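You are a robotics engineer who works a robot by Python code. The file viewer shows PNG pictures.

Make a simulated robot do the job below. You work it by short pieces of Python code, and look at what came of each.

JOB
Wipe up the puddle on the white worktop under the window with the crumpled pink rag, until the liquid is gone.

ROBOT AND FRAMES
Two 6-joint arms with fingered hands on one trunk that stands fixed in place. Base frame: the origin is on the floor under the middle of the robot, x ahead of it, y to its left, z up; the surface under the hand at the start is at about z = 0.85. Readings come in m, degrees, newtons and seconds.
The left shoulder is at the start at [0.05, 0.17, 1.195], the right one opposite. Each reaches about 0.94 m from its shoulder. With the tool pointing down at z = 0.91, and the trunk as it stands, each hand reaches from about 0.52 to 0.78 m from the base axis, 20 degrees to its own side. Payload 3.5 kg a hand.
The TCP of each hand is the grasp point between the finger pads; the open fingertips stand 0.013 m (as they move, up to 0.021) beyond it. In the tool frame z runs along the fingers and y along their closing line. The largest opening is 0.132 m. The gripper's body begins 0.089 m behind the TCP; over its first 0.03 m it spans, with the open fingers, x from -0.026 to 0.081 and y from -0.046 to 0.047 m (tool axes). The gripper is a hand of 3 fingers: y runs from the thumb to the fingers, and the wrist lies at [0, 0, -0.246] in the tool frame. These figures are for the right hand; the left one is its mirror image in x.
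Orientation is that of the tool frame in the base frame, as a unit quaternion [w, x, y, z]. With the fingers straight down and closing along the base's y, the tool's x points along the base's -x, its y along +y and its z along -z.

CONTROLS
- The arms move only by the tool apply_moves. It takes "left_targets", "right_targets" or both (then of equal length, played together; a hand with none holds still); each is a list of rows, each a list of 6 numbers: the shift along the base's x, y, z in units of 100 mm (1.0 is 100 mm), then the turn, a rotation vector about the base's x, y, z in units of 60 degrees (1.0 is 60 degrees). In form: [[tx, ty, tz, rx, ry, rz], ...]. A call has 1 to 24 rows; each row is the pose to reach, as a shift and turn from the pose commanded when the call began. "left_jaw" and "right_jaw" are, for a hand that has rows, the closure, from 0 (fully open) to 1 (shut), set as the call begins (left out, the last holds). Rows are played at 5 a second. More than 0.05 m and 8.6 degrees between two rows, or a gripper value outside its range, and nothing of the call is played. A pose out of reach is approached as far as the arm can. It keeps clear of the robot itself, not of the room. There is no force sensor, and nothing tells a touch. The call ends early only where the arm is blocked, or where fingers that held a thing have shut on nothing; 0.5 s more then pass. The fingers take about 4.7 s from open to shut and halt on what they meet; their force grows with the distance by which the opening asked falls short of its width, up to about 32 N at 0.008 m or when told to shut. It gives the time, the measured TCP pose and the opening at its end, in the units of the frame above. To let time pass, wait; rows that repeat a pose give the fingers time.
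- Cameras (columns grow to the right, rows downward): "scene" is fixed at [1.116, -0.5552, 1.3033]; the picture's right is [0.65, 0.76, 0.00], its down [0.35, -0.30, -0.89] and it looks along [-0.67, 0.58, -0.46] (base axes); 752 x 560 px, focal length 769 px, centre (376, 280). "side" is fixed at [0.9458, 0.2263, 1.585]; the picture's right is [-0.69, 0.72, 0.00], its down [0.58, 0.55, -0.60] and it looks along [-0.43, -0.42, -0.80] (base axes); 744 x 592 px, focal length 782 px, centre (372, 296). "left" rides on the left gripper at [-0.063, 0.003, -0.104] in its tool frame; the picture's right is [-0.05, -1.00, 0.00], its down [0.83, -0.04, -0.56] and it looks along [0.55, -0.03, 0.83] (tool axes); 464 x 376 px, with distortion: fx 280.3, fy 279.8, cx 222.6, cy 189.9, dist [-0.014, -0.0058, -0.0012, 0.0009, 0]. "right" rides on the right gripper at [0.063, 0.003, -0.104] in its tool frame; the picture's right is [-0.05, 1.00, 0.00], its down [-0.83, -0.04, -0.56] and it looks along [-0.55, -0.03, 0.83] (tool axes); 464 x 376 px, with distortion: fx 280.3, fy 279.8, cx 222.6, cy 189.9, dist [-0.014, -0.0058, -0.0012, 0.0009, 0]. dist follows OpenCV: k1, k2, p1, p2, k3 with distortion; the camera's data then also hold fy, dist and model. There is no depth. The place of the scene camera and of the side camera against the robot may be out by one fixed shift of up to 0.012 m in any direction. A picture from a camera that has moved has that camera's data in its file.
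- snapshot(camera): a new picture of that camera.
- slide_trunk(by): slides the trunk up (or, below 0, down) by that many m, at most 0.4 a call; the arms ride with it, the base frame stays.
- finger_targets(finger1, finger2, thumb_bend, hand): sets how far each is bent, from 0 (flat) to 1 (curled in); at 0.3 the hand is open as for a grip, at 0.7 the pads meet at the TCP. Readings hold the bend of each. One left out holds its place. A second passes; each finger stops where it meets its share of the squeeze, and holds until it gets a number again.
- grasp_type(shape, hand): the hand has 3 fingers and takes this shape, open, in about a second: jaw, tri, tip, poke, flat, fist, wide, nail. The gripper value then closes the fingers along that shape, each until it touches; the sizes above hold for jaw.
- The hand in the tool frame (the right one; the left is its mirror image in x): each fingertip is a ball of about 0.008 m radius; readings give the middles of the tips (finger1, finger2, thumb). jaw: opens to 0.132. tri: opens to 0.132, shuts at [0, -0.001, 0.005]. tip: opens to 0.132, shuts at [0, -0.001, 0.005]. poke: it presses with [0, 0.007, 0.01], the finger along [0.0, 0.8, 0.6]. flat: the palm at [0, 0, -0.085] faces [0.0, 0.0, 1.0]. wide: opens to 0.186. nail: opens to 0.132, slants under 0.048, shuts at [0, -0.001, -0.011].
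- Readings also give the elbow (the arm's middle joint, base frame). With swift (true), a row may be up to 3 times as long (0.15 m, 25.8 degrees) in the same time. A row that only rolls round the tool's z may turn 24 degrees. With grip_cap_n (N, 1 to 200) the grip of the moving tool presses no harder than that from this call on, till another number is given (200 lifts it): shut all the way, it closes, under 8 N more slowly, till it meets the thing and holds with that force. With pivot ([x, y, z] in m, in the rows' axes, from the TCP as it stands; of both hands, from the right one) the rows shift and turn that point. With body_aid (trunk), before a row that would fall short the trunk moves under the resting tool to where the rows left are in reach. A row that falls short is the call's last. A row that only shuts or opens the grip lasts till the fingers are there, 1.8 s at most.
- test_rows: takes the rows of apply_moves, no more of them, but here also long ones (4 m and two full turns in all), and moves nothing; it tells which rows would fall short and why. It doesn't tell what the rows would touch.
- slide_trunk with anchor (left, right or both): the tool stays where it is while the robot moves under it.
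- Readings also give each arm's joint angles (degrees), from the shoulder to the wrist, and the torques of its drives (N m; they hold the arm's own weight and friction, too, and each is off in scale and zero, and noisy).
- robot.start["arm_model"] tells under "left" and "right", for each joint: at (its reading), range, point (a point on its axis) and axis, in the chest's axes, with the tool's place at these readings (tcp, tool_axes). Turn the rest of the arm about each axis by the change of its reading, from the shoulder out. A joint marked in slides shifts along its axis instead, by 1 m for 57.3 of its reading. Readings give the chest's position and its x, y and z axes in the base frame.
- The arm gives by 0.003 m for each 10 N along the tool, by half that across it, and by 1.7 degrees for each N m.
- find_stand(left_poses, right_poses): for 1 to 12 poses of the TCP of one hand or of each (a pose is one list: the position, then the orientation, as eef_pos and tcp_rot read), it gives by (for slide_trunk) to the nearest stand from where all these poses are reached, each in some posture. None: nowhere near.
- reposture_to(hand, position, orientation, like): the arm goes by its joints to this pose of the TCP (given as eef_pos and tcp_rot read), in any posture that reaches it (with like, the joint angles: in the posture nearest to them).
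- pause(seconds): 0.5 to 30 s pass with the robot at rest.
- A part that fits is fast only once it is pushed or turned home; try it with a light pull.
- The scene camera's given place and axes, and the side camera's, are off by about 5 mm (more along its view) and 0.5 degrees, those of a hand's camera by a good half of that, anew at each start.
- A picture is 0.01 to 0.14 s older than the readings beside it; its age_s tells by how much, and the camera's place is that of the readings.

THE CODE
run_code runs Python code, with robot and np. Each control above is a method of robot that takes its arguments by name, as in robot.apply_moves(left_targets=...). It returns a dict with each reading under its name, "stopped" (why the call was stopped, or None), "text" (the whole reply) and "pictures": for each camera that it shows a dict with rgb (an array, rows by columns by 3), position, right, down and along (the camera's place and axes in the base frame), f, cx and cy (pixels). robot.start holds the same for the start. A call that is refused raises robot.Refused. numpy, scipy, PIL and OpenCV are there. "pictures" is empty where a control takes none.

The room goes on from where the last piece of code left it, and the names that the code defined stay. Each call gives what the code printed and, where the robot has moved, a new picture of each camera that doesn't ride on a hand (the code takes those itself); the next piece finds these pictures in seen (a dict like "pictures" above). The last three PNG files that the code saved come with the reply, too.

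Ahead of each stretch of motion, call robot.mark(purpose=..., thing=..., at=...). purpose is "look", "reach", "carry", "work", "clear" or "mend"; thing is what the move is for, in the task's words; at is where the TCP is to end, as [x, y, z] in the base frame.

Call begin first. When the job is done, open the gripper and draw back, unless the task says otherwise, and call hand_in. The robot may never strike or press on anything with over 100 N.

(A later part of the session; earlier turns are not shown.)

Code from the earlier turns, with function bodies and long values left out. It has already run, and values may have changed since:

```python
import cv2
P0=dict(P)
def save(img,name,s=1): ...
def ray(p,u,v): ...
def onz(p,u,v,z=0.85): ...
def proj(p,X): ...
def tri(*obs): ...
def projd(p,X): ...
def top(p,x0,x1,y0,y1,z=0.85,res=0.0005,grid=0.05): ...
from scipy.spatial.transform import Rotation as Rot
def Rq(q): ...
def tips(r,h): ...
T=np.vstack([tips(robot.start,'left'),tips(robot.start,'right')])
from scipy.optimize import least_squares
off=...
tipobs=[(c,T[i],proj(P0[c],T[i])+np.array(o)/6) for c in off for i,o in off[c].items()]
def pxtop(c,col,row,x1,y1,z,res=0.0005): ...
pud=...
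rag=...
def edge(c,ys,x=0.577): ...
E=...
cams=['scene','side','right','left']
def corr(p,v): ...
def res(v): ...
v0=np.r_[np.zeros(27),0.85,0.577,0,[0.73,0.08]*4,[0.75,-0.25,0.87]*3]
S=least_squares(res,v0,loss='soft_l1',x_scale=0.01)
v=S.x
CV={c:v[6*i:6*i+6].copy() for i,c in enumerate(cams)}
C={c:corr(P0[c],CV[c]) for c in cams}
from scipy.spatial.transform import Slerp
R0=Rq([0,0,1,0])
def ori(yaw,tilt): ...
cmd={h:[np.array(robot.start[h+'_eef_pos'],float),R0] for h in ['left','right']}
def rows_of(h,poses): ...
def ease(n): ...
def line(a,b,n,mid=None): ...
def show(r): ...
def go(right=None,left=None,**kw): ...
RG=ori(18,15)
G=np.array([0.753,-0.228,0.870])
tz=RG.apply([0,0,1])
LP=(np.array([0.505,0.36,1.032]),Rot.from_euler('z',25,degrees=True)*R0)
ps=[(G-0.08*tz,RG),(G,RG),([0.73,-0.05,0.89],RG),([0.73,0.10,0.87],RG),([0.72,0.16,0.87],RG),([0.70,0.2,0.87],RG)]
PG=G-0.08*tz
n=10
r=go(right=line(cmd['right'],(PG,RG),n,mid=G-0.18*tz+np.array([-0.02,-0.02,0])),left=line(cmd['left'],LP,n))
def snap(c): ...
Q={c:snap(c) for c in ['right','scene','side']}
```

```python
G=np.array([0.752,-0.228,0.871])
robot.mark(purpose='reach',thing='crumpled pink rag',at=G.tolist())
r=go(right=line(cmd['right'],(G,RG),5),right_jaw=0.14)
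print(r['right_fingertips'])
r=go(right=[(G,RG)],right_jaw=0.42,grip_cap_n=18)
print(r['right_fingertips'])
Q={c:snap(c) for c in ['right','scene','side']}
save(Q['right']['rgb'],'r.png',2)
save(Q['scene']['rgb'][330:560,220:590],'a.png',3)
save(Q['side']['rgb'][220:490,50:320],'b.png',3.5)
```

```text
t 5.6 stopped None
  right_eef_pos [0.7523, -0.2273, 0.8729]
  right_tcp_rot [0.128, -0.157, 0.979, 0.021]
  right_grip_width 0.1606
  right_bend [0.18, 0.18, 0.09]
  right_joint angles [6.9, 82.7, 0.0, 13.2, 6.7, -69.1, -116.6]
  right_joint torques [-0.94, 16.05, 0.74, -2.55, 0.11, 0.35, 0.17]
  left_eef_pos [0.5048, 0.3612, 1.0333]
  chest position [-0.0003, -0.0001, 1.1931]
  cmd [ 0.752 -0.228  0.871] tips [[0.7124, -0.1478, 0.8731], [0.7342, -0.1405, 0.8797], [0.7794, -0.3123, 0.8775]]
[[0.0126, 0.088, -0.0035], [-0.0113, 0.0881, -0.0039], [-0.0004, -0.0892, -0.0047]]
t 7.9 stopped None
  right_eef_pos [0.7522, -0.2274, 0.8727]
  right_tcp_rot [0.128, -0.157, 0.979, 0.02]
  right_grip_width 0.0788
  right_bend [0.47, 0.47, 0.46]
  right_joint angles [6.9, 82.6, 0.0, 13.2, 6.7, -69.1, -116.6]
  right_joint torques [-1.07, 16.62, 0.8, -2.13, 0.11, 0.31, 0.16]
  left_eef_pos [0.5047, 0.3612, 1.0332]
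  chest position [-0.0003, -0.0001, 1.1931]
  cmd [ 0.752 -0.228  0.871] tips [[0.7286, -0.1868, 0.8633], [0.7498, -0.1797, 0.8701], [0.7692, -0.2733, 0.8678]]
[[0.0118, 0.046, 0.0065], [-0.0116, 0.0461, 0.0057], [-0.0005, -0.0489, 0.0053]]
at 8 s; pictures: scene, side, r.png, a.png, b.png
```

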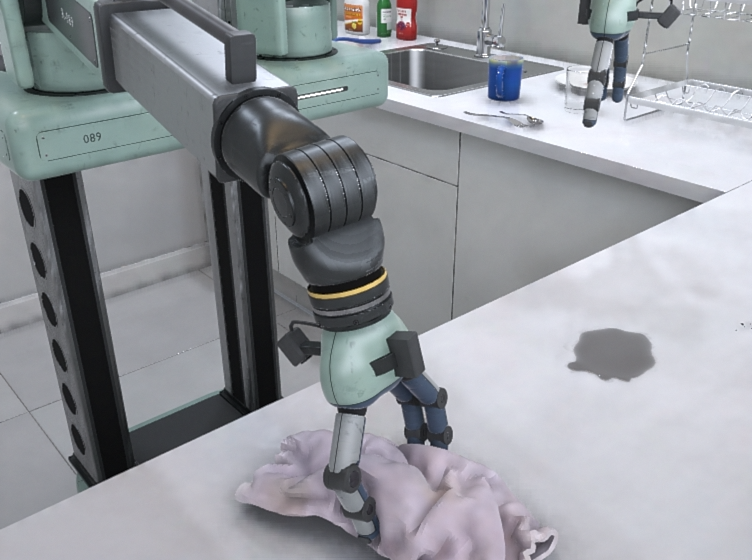

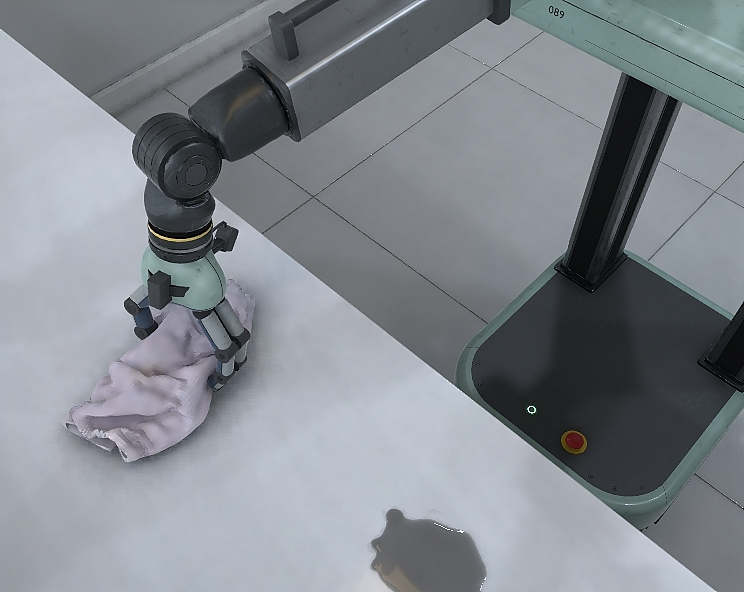

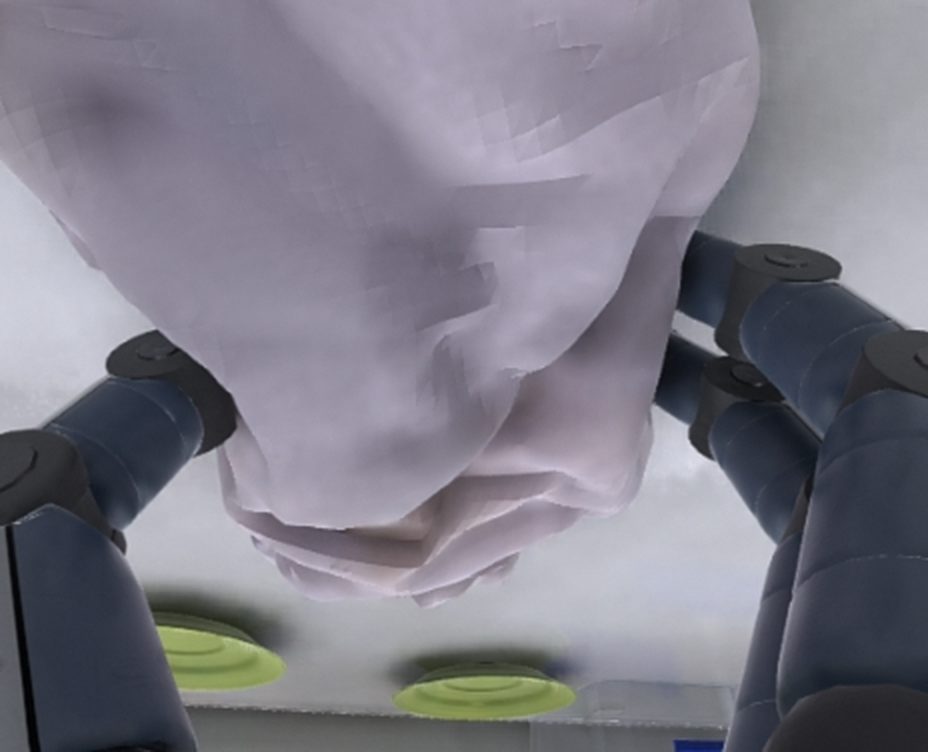

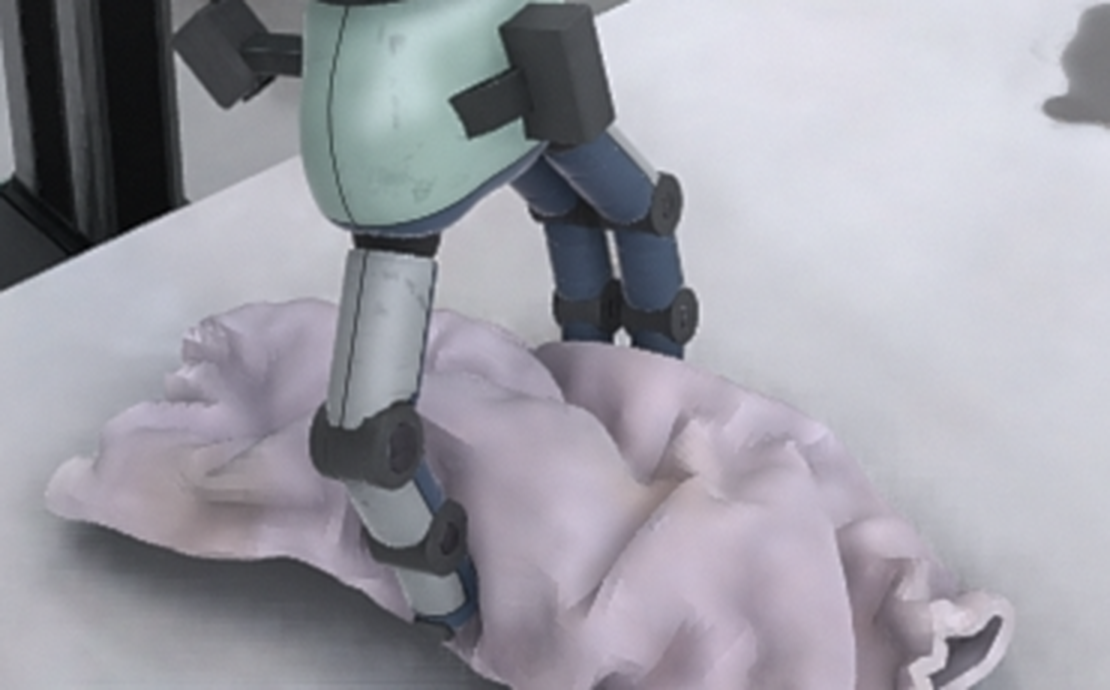

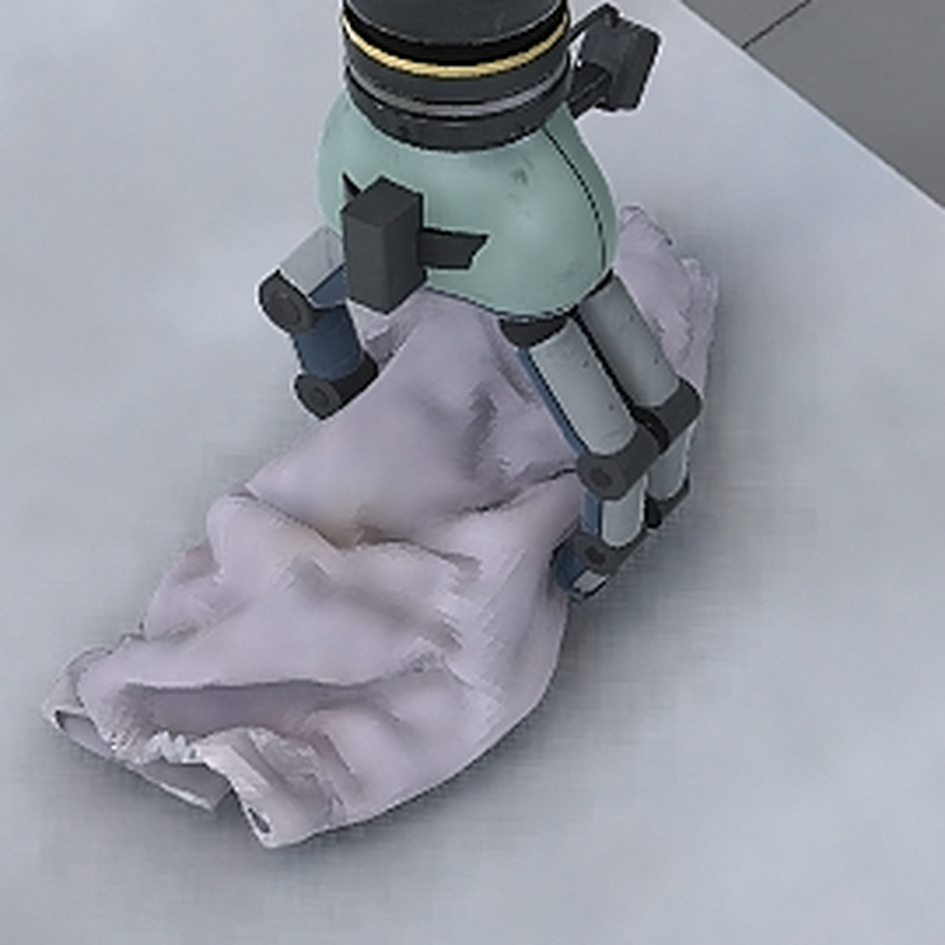

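```python
print(r['text'])
s=robot.snapshot(camera='right');print(s['text'])
```

```text
time: 7.9
left_eef_pos: [0.5047, 0.3612, 1.0332]
left_tcp_rot: [0.001, -0.216, 0.976, -0.001]
left_grip_width: 0.1318
left_shape: jaw
left_bend: [0.3, 0.3, 0.3]
left_fingertips: [[-0.0119, 0.0748, 0.0045], [0.0117, 0.0737, 0.0052], [0.0, -0.0751, 0.0032]]
left_joint angles: [22.9, 99.9, 0.0, 4.6, 0.2, -99.8, 92.0]
left_joint torques: [-1.03, 6.35, -0.17, 2.9, 0.21, -0.06, 0.07]
left_elbow: [0.4155, 0.3224, 1.261]
right_eef_pos: [0.7522, -0.2274, 0.8727]
right_tcp_rot: [0.128, -0.157, 0.979, 0.02]
right_grip_width: 0.0788
right_shape: wide
right_bend: [0.47, 0.47, 0.46]
right_fingertips: [[0.0118, 0.046, 0.0065], [-0.0116, 0.0461, 0.0057], [-0.0005, -0.0489, 0.0053]]
right_joint angles: [6.9, 82.6, 0.0, 13.2, 6.7, -69.1, -116.6]
right_joint torques: [-1.07, 16.62, 0.8, -2.13, 0.11, 0.31, 0.16]
right_elbow: [0.5936, -0.2334, 1.1229]
right joints allow a turn about the tool's z of: [290.0, -50.0]
trunk travel left (down, up): [-0.68, 0.03]
chest position: [-0.0003, -0.0001, 1.1931]
chest axes: [[1.0, 0.0, -0.0003], [0.0, 1.0, -0.0001], [0.0003, 0.0001, 1.0]]
taken
at 8 s; pictures: none, as the robot has not moved
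```

```python
from scipy.interpolate import PchipInterpolator
def path(pts,n,R=None,e=True):
    pts=np.array(pts,float);s=np.r_[0,np.cumsum(np.linalg.norm(np.diff(pts,axis=0),axis=1))];s/=s[-1]
    f=PchipInterpolator(s,pts);ts=ease(n) if e else np.arange(1,n+1)/n
    sl=Slerp([0,1],Rot.concatenate([cmd['right'][1],cmd['right'][1] if R is None else R]))
    return [(f(min(t,1)),sl(min(t,1))) for t in ts]
W0=np.array([0.73,-0.03,0.895])
robot.mark(purpose='carry',thing='crumpled pink rag',at=W0.tolist())
r=go(right=path([G,G+[-0.002,0.008,0.022],[0.744,-0.17,0.908],[0.735,-0.08,0.908],W0],10))
print(r['right_fingertips'])
Q={c:snap(c) for c in ['right','scene','side']}
save(Q['right']['rgb'],'r.png',2)
save(Q['scene']['rgb'][250:480,330:700],'a.png',3)
save(Q['side']['rgb'][322:592,170:500],'b.png',3)
```

```text
t 10.8 stopped None
  right_eef_pos [0.7309, -0.0306, 0.8965]
  right_tcp_rot [0.128, -0.157, 0.979, 0.02]
  right_grip_width 0.108
  right_bend [0.38, 0.37, 0.37]
  right_joint angles [-10.9, 84.6, 0.0, 12.2, 1.9, -69.8, -97.6]
  right_joint torques [-1.33, 15.45, 0.61, -1.41, 0.16, 0.44, 0.2]
  left_eef_pos [0.5047, 0.3614, 1.0332]
  chest position [-0.0004, 0.0006, 1.1936]
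  cmd [ 0.73  -0.03   0.895] tips [[0.7023, 0.0245, 0.8886], [0.7236, 0.0329, 0.8944], [0.7504, -0.0907, 0.8928]]
[[0.0116, 0.0613, 0.005], [-0.012, 0.0626, 0.0053], [0.0012, -0.0632, 0.0036]]
at 11 s; pictures: scene, side, r.png, a.png, b.png
```

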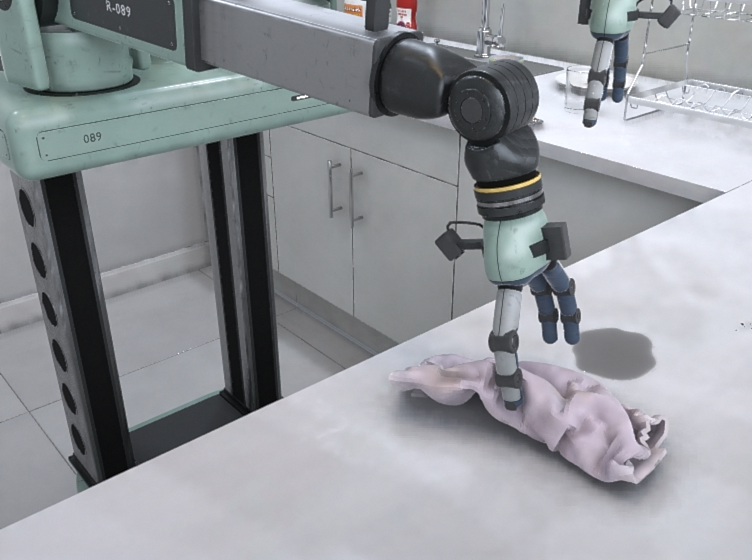

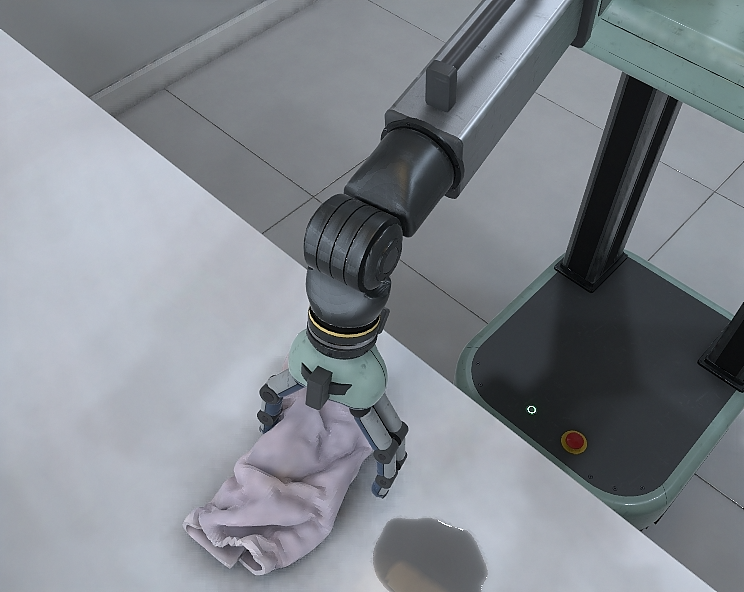

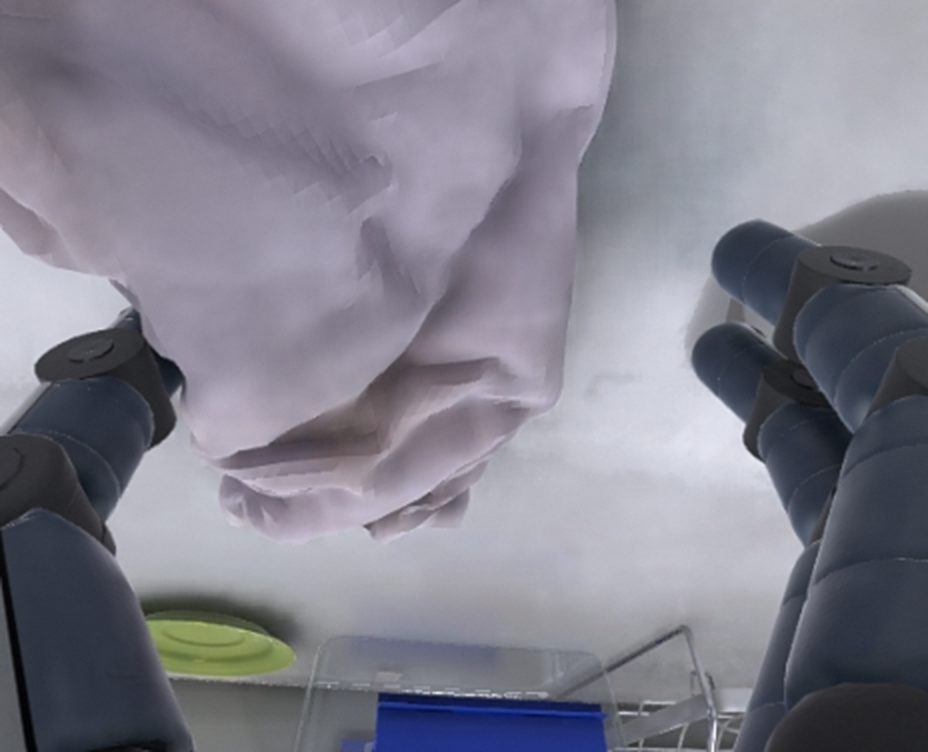

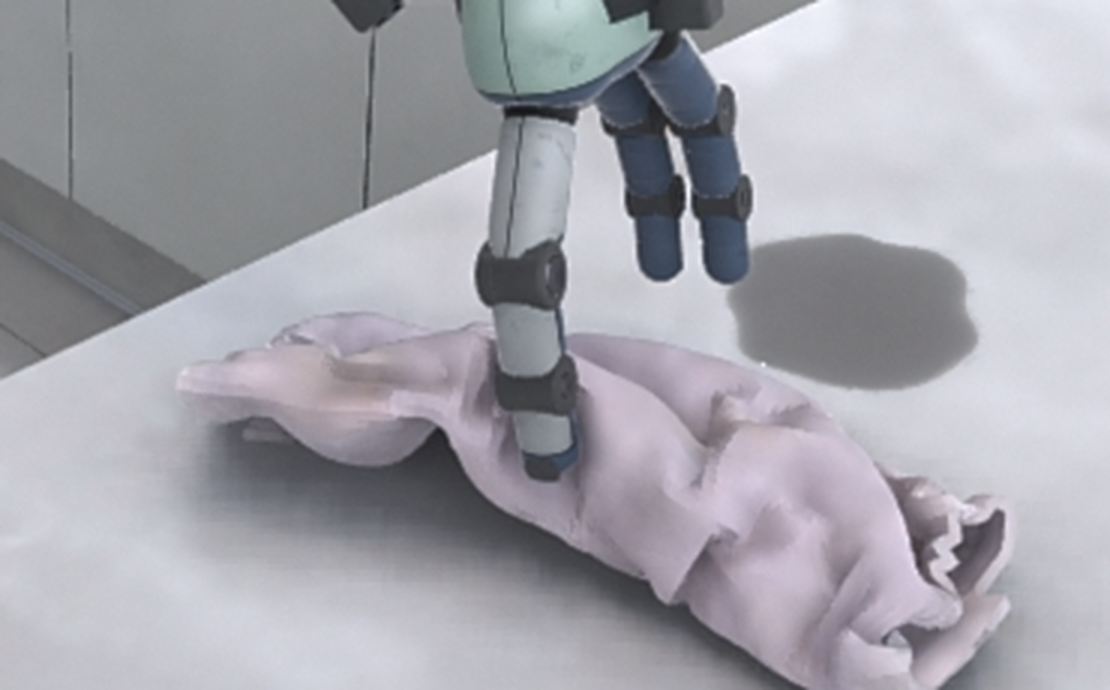

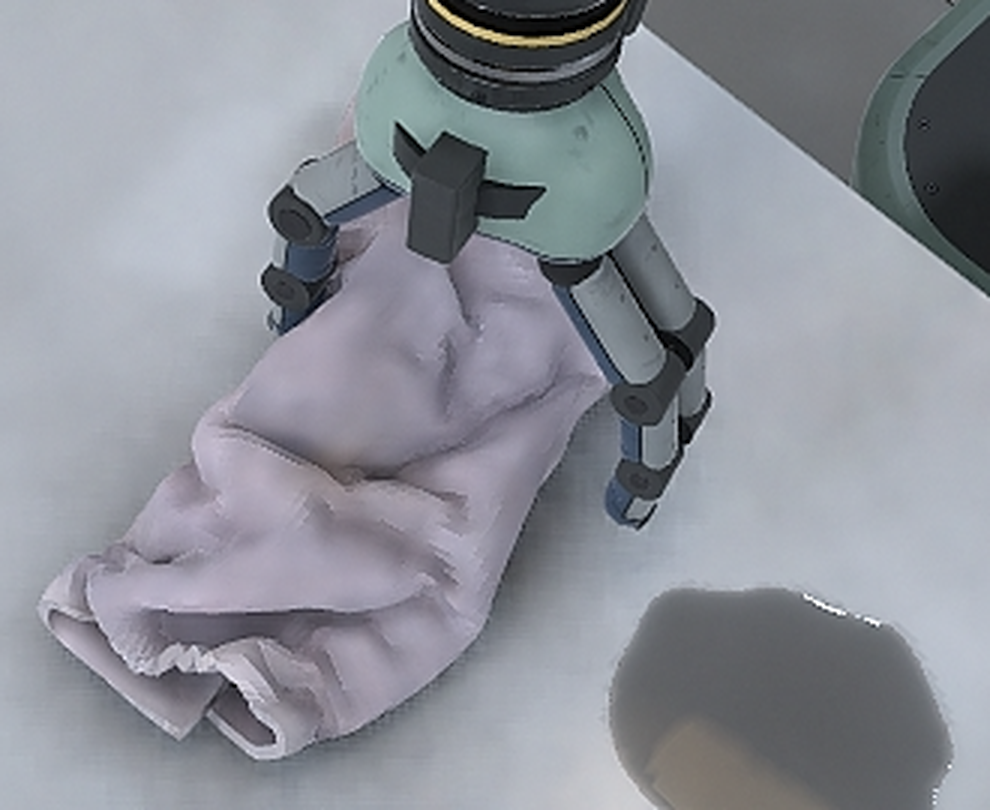

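```python
def tops(Q,x0,x1,y0,y1,z,marks=(),cs=('scene','side','right')):
    ims=[]
    for c in cs:
        im=top(Q[c],x0,x1,y0,y1,z)
        for m in marks: cv2.circle(im,(int((y1-m[1])/0.0005),int((x1-m[0])/0.0005)),16,(0,200,0),1)
        ims.append(im)
    return np.hstack(ims)
save(tops(Q,0.58,0.93,-0.17,0.13,0.875,tips(r,'right')),'top.png')
save(tops(Q,0.62,0.85,-0.05,0.22,0.85),'top2.png')
```

```text
at 11 s; pictures: top.png, top2.png
```

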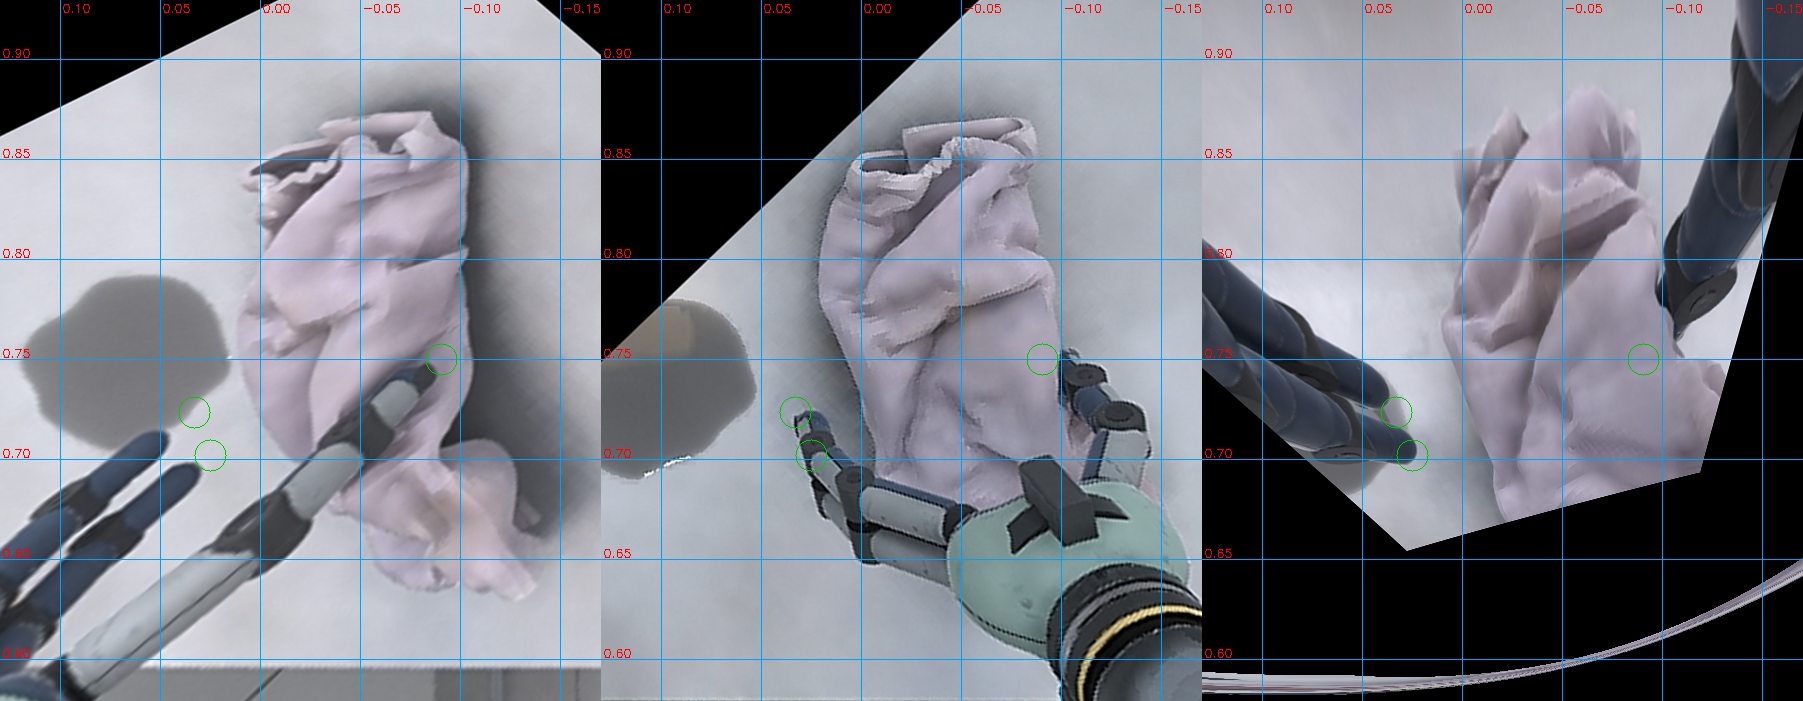

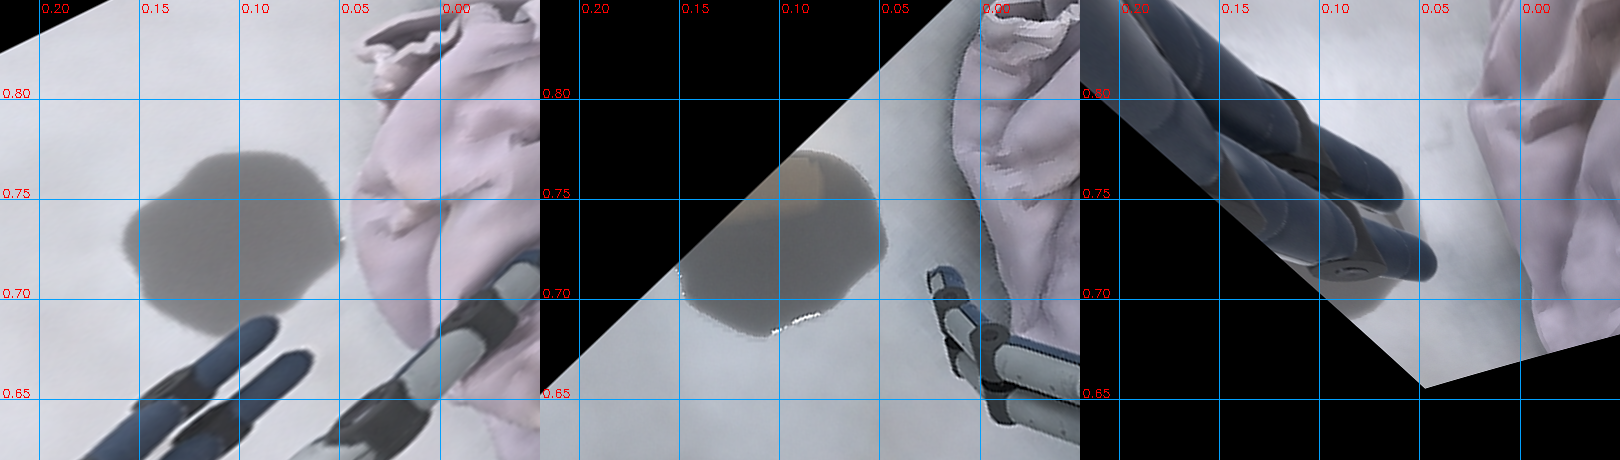

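```python
G2=np.array([0.738,-0.042,0.868])
robot.mark(purpose='mend',thing='crumpled pink rag',at=G2.tolist())
r=go(right=line(cmd['right'],(G2,RG),3))
r=go(right=[(G2,RG)]*4,right_jaw=1.0,grip_cap_n=18)
print(r['right_fingertips'])
Q={c:snap(c) for c in ['right','scene','side']}
save(Q['right']['rgb'],'r.png',2)
save(Q['scene']['rgb'][270:500,330:700],'a.png',3)
save(Q['side']['rgb'][322:592,170:500],'b.png',3)
```

```text
t 12.1 stopped None
  right_eef_pos [0.7373, -0.0412, 0.8697]
  right_tcp_rot [0.128, -0.157, 0.979, 0.02]
  right_grip_width 0.108
  right_bend [0.38, 0.37, 0.37]
  right_joint angles [-9.8, 82.2, 0.0, 12.7, 2.3, -67.4, -98.9]
  right_joint torques [-0.97, 15.98, 0.54, -1.78, 0.05, 0.4, 0.17]
  left_eef_pos [0.5047, 0.3614, 1.0332]
  chest position [-0.0005, 0.0006, 1.1936]
  cmd [ 0.738 -0.042  0.868] tips [[0.7087, 0.0139, 0.8618], [0.73, 0.0223, 0.8676], [0.7568, -0.1013, 0.866]]
t 17.3 stopped None
  right_eef_pos [0.7374, -0.0415, 0.8701]
  right_tcp_rot [0.128, -0.157, 0.979, 0.02]
  right_grip_width 0.0
  right_bend [0.71, 0.71, 0.69]
  right_joint angles [-9.8, 82.3, 0.0, 12.7, 2.3, -67.5, -98.9]
  right_joint torques [-1.07, 15.56, 0.84, -1.6, 0.07, 0.25, 0.18]
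  left_eef_pos [0.5047, 0.3614, 1.0332]
  chest position [-0.0005, 0.0006, 1.1936]
  cmd [ 0.738 -0.042  0.868] tips [[0.7255, -0.0393, 0.8609], [0.7482, -0.0319, 0.8674], [0.7426, -0.0522, 0.865]]
[[0.0126, 0.0058, 0.0062], [-0.0121, 0.0058, 0.006], [-0.0002, -0.0118, 0.0053]]
at 17 s; pictures: scene, side, r.png, a.png, b.png
```

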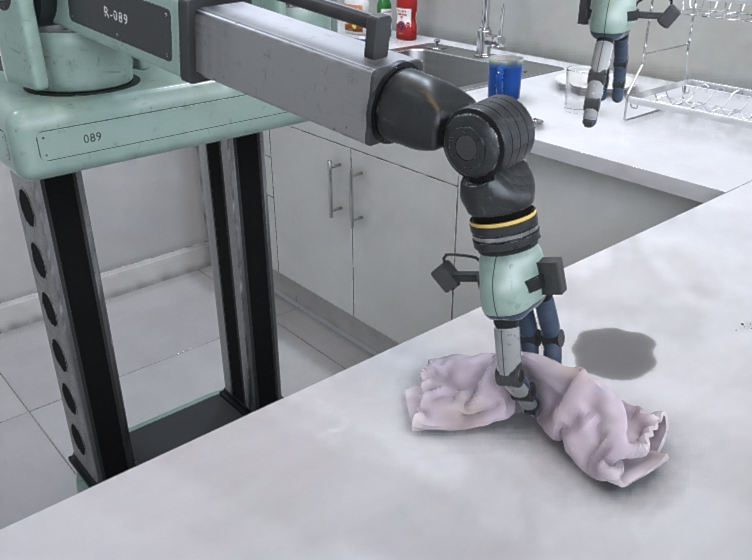

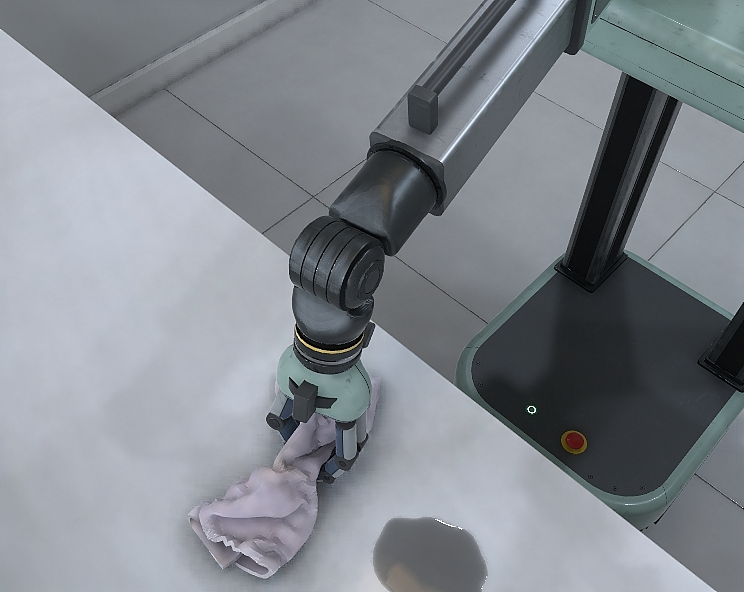

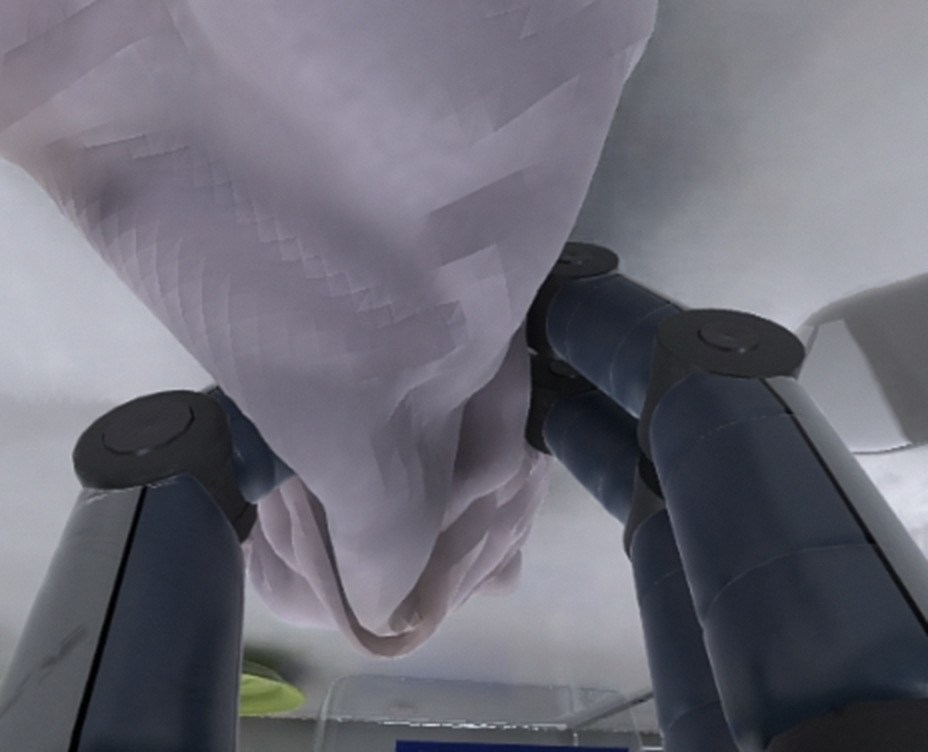

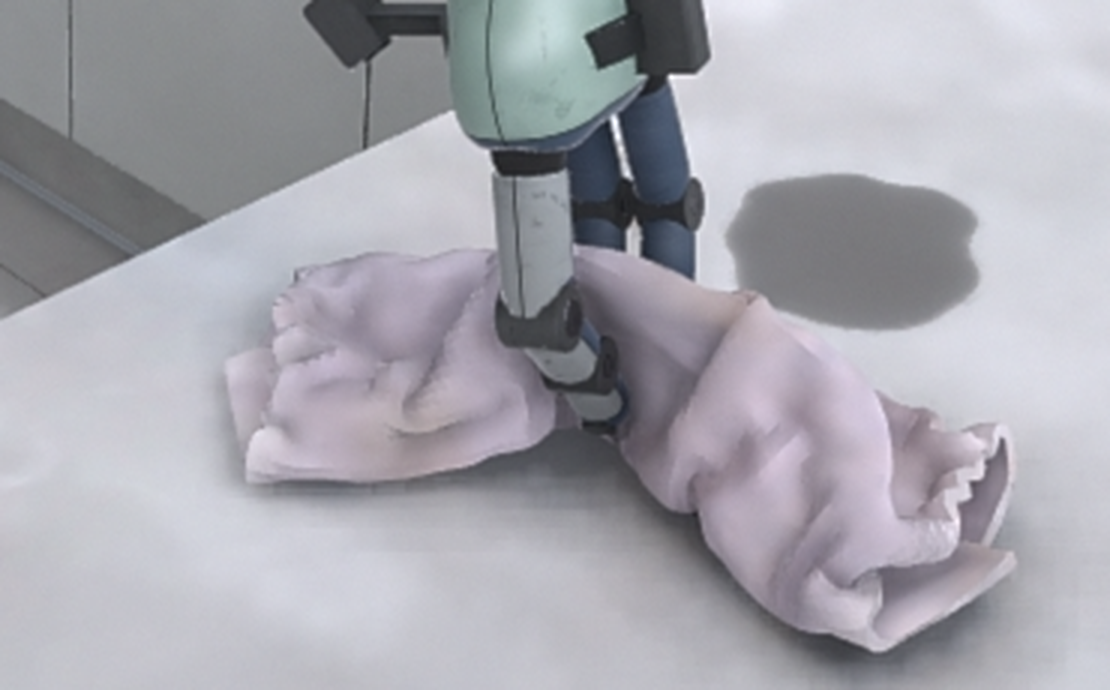

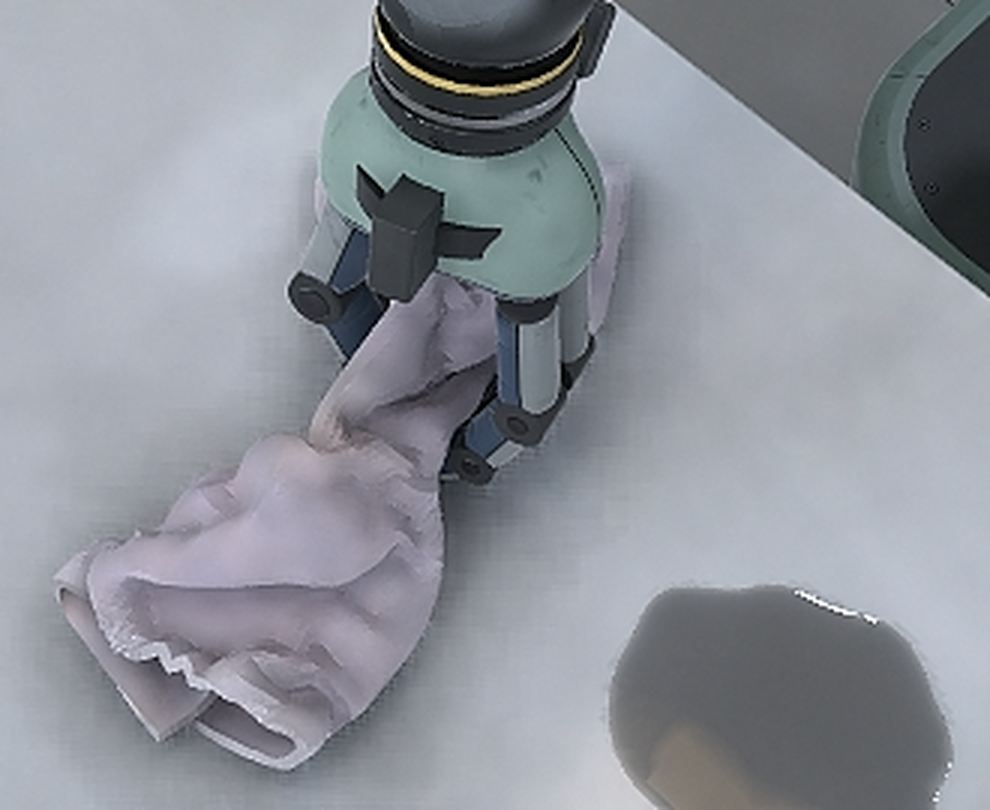

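```python
save(tops(Q,0.58,0.93,-0.17,0.13,0.865,tips(r,'right')),'top.png')
av=np.mean([robot.snapshot(camera='scene')['pictures']['scene']['rgb'].astype(float) for i in range(3)],0)
save(np.hstack([P0['scene']['rgb'][300:350,702:752],av[300:350,702:752]]),'a.png',12)
save(av[280:420,530:752],'b.png',5)
```

```text
at 17 s; pictures: top.png, a.png, b.png
```

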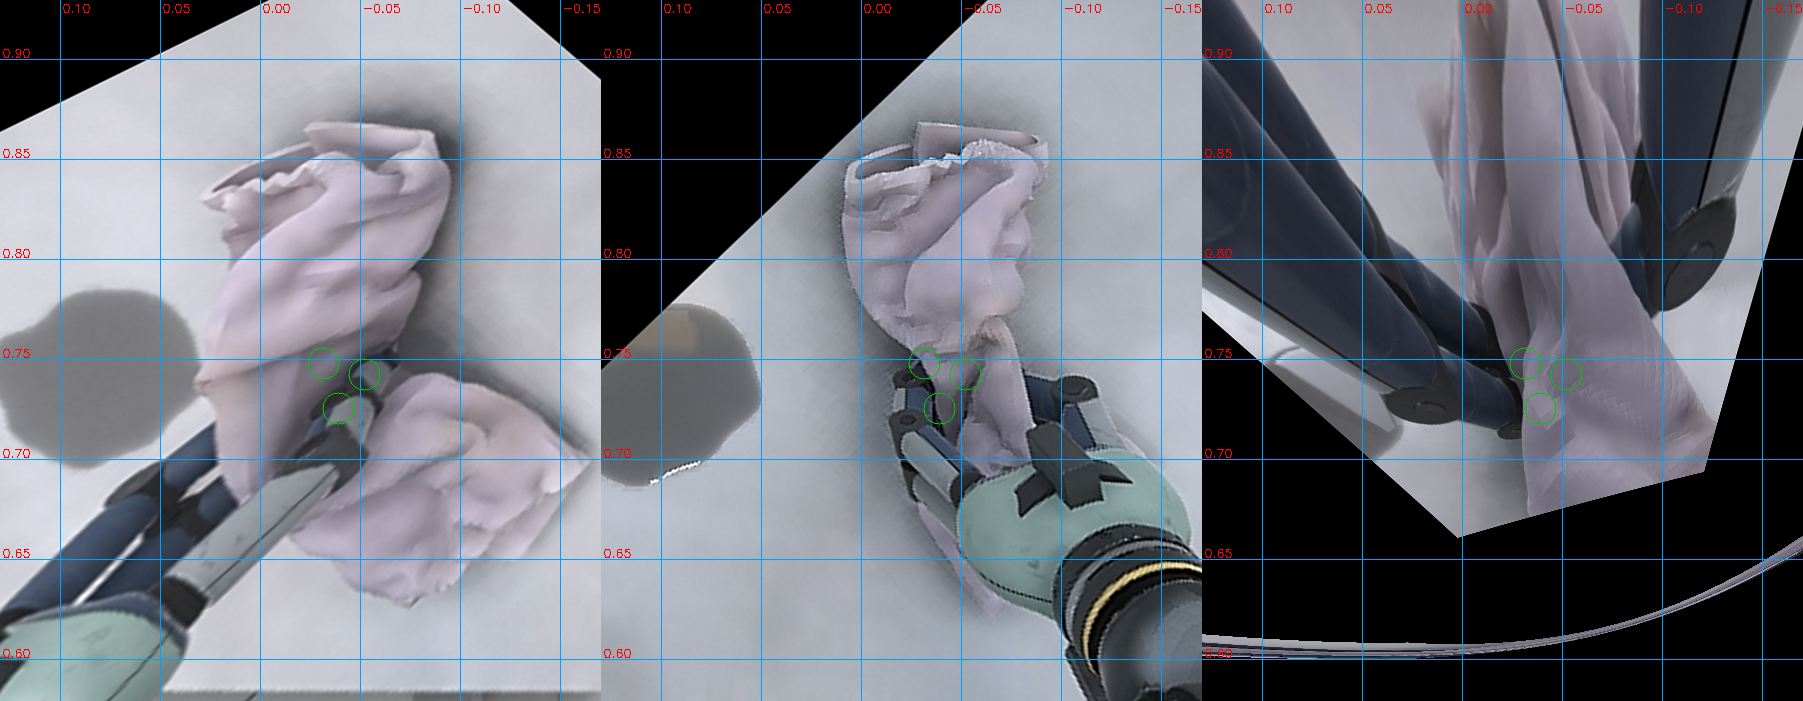

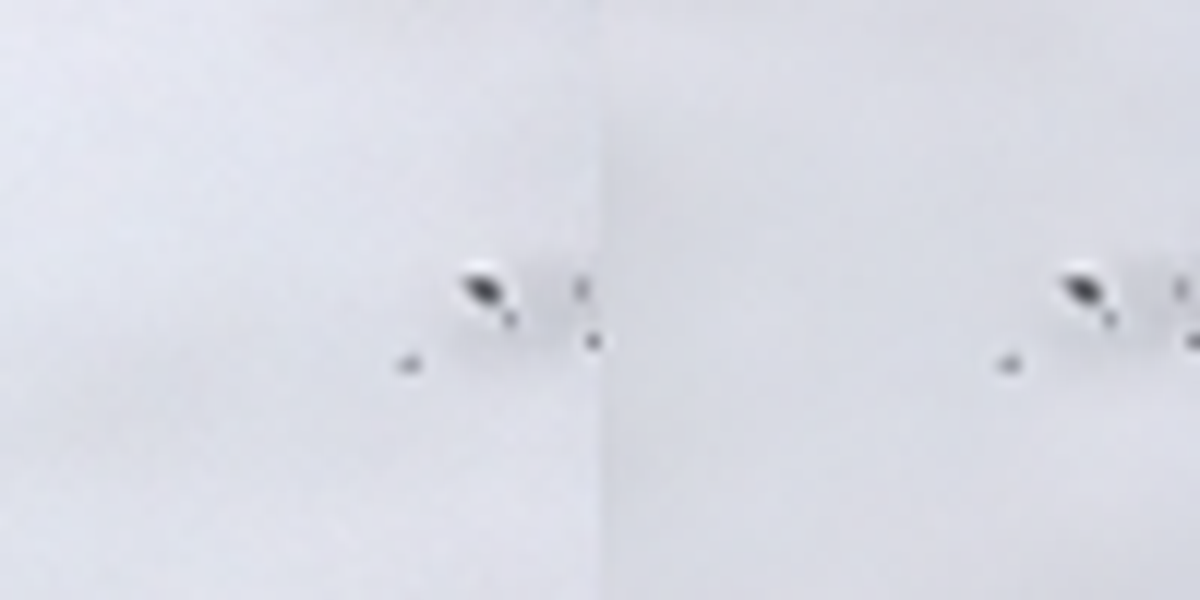

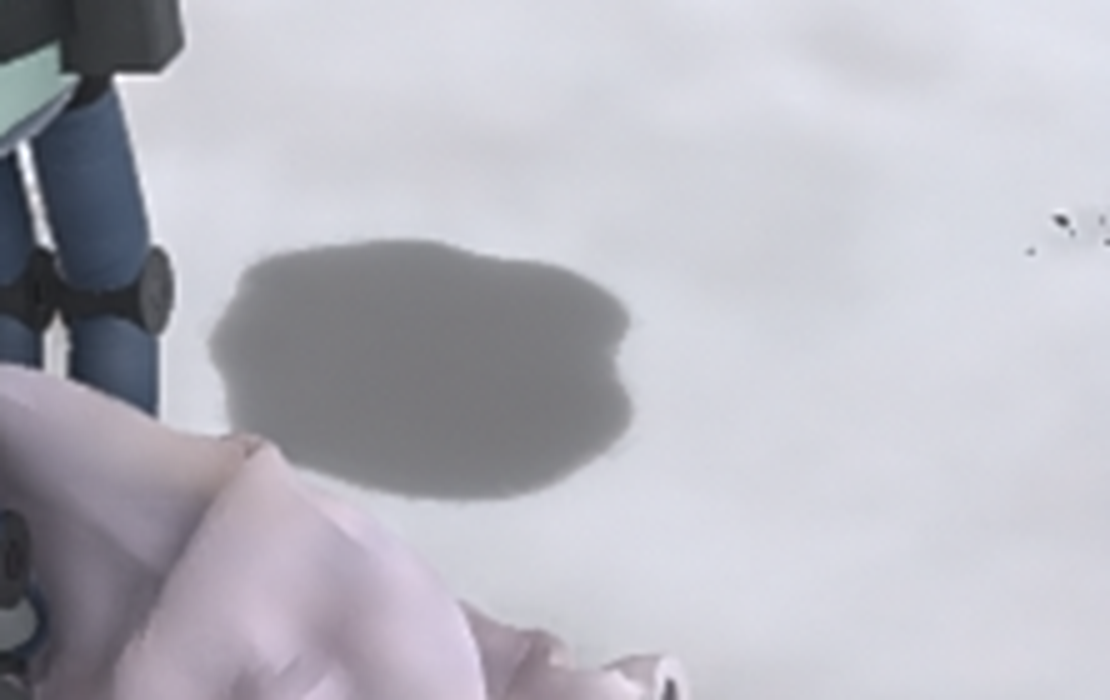

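```python
zw=0.866
E1=[0.665,0.15,zw]
robot.mark(purpose='work',thing='puddle',at=E1)
r=go(right=path([G2,[0.70,-0.025,zw],[0.672,0.015,zw],[0.665,0.07,zw],E1],22))
def look():
    global Q
    Q={c:snap(c) for c in ['right','scene','side']}
    save(Q['right']['rgb'],'r.png',2)
    save(Q['scene']['rgb'][240:480,382:752],'a.png',3)
    save(Q['side']['rgb'][352:592,250:620],'b.png',3)
look()
```

```text
t 22.3 stopped None
  right_eef_pos [0.6651, 0.149, 0.8693]
  right_tcp_rot [0.128, -0.156, 0.979, 0.019]
  right_grip_width 0.0
  right_bend [0.71, 0.71, 0.69]
  right_joint angles [-28.4, 82.1, 0.0, 12.4, -3.0, -67.5, -78.9]
  right_joint torques [-2.69, 13.25, 0.49, -0.02, 0.53, 0.35, 0.27]
  left_eef_pos [0.5042, 0.3617, 1.0337]
  chest position [-0.0009, 0.0006, 1.1936]
  cmd [0.665 0.15  0.866] tips [[0.6542, 0.1499, 0.8604], [0.6758, 0.1588, 0.8664], [0.6702, 0.1383, 0.8643]]
at 22 s; pictures: scene, side, r.png, a.png, b.png
```

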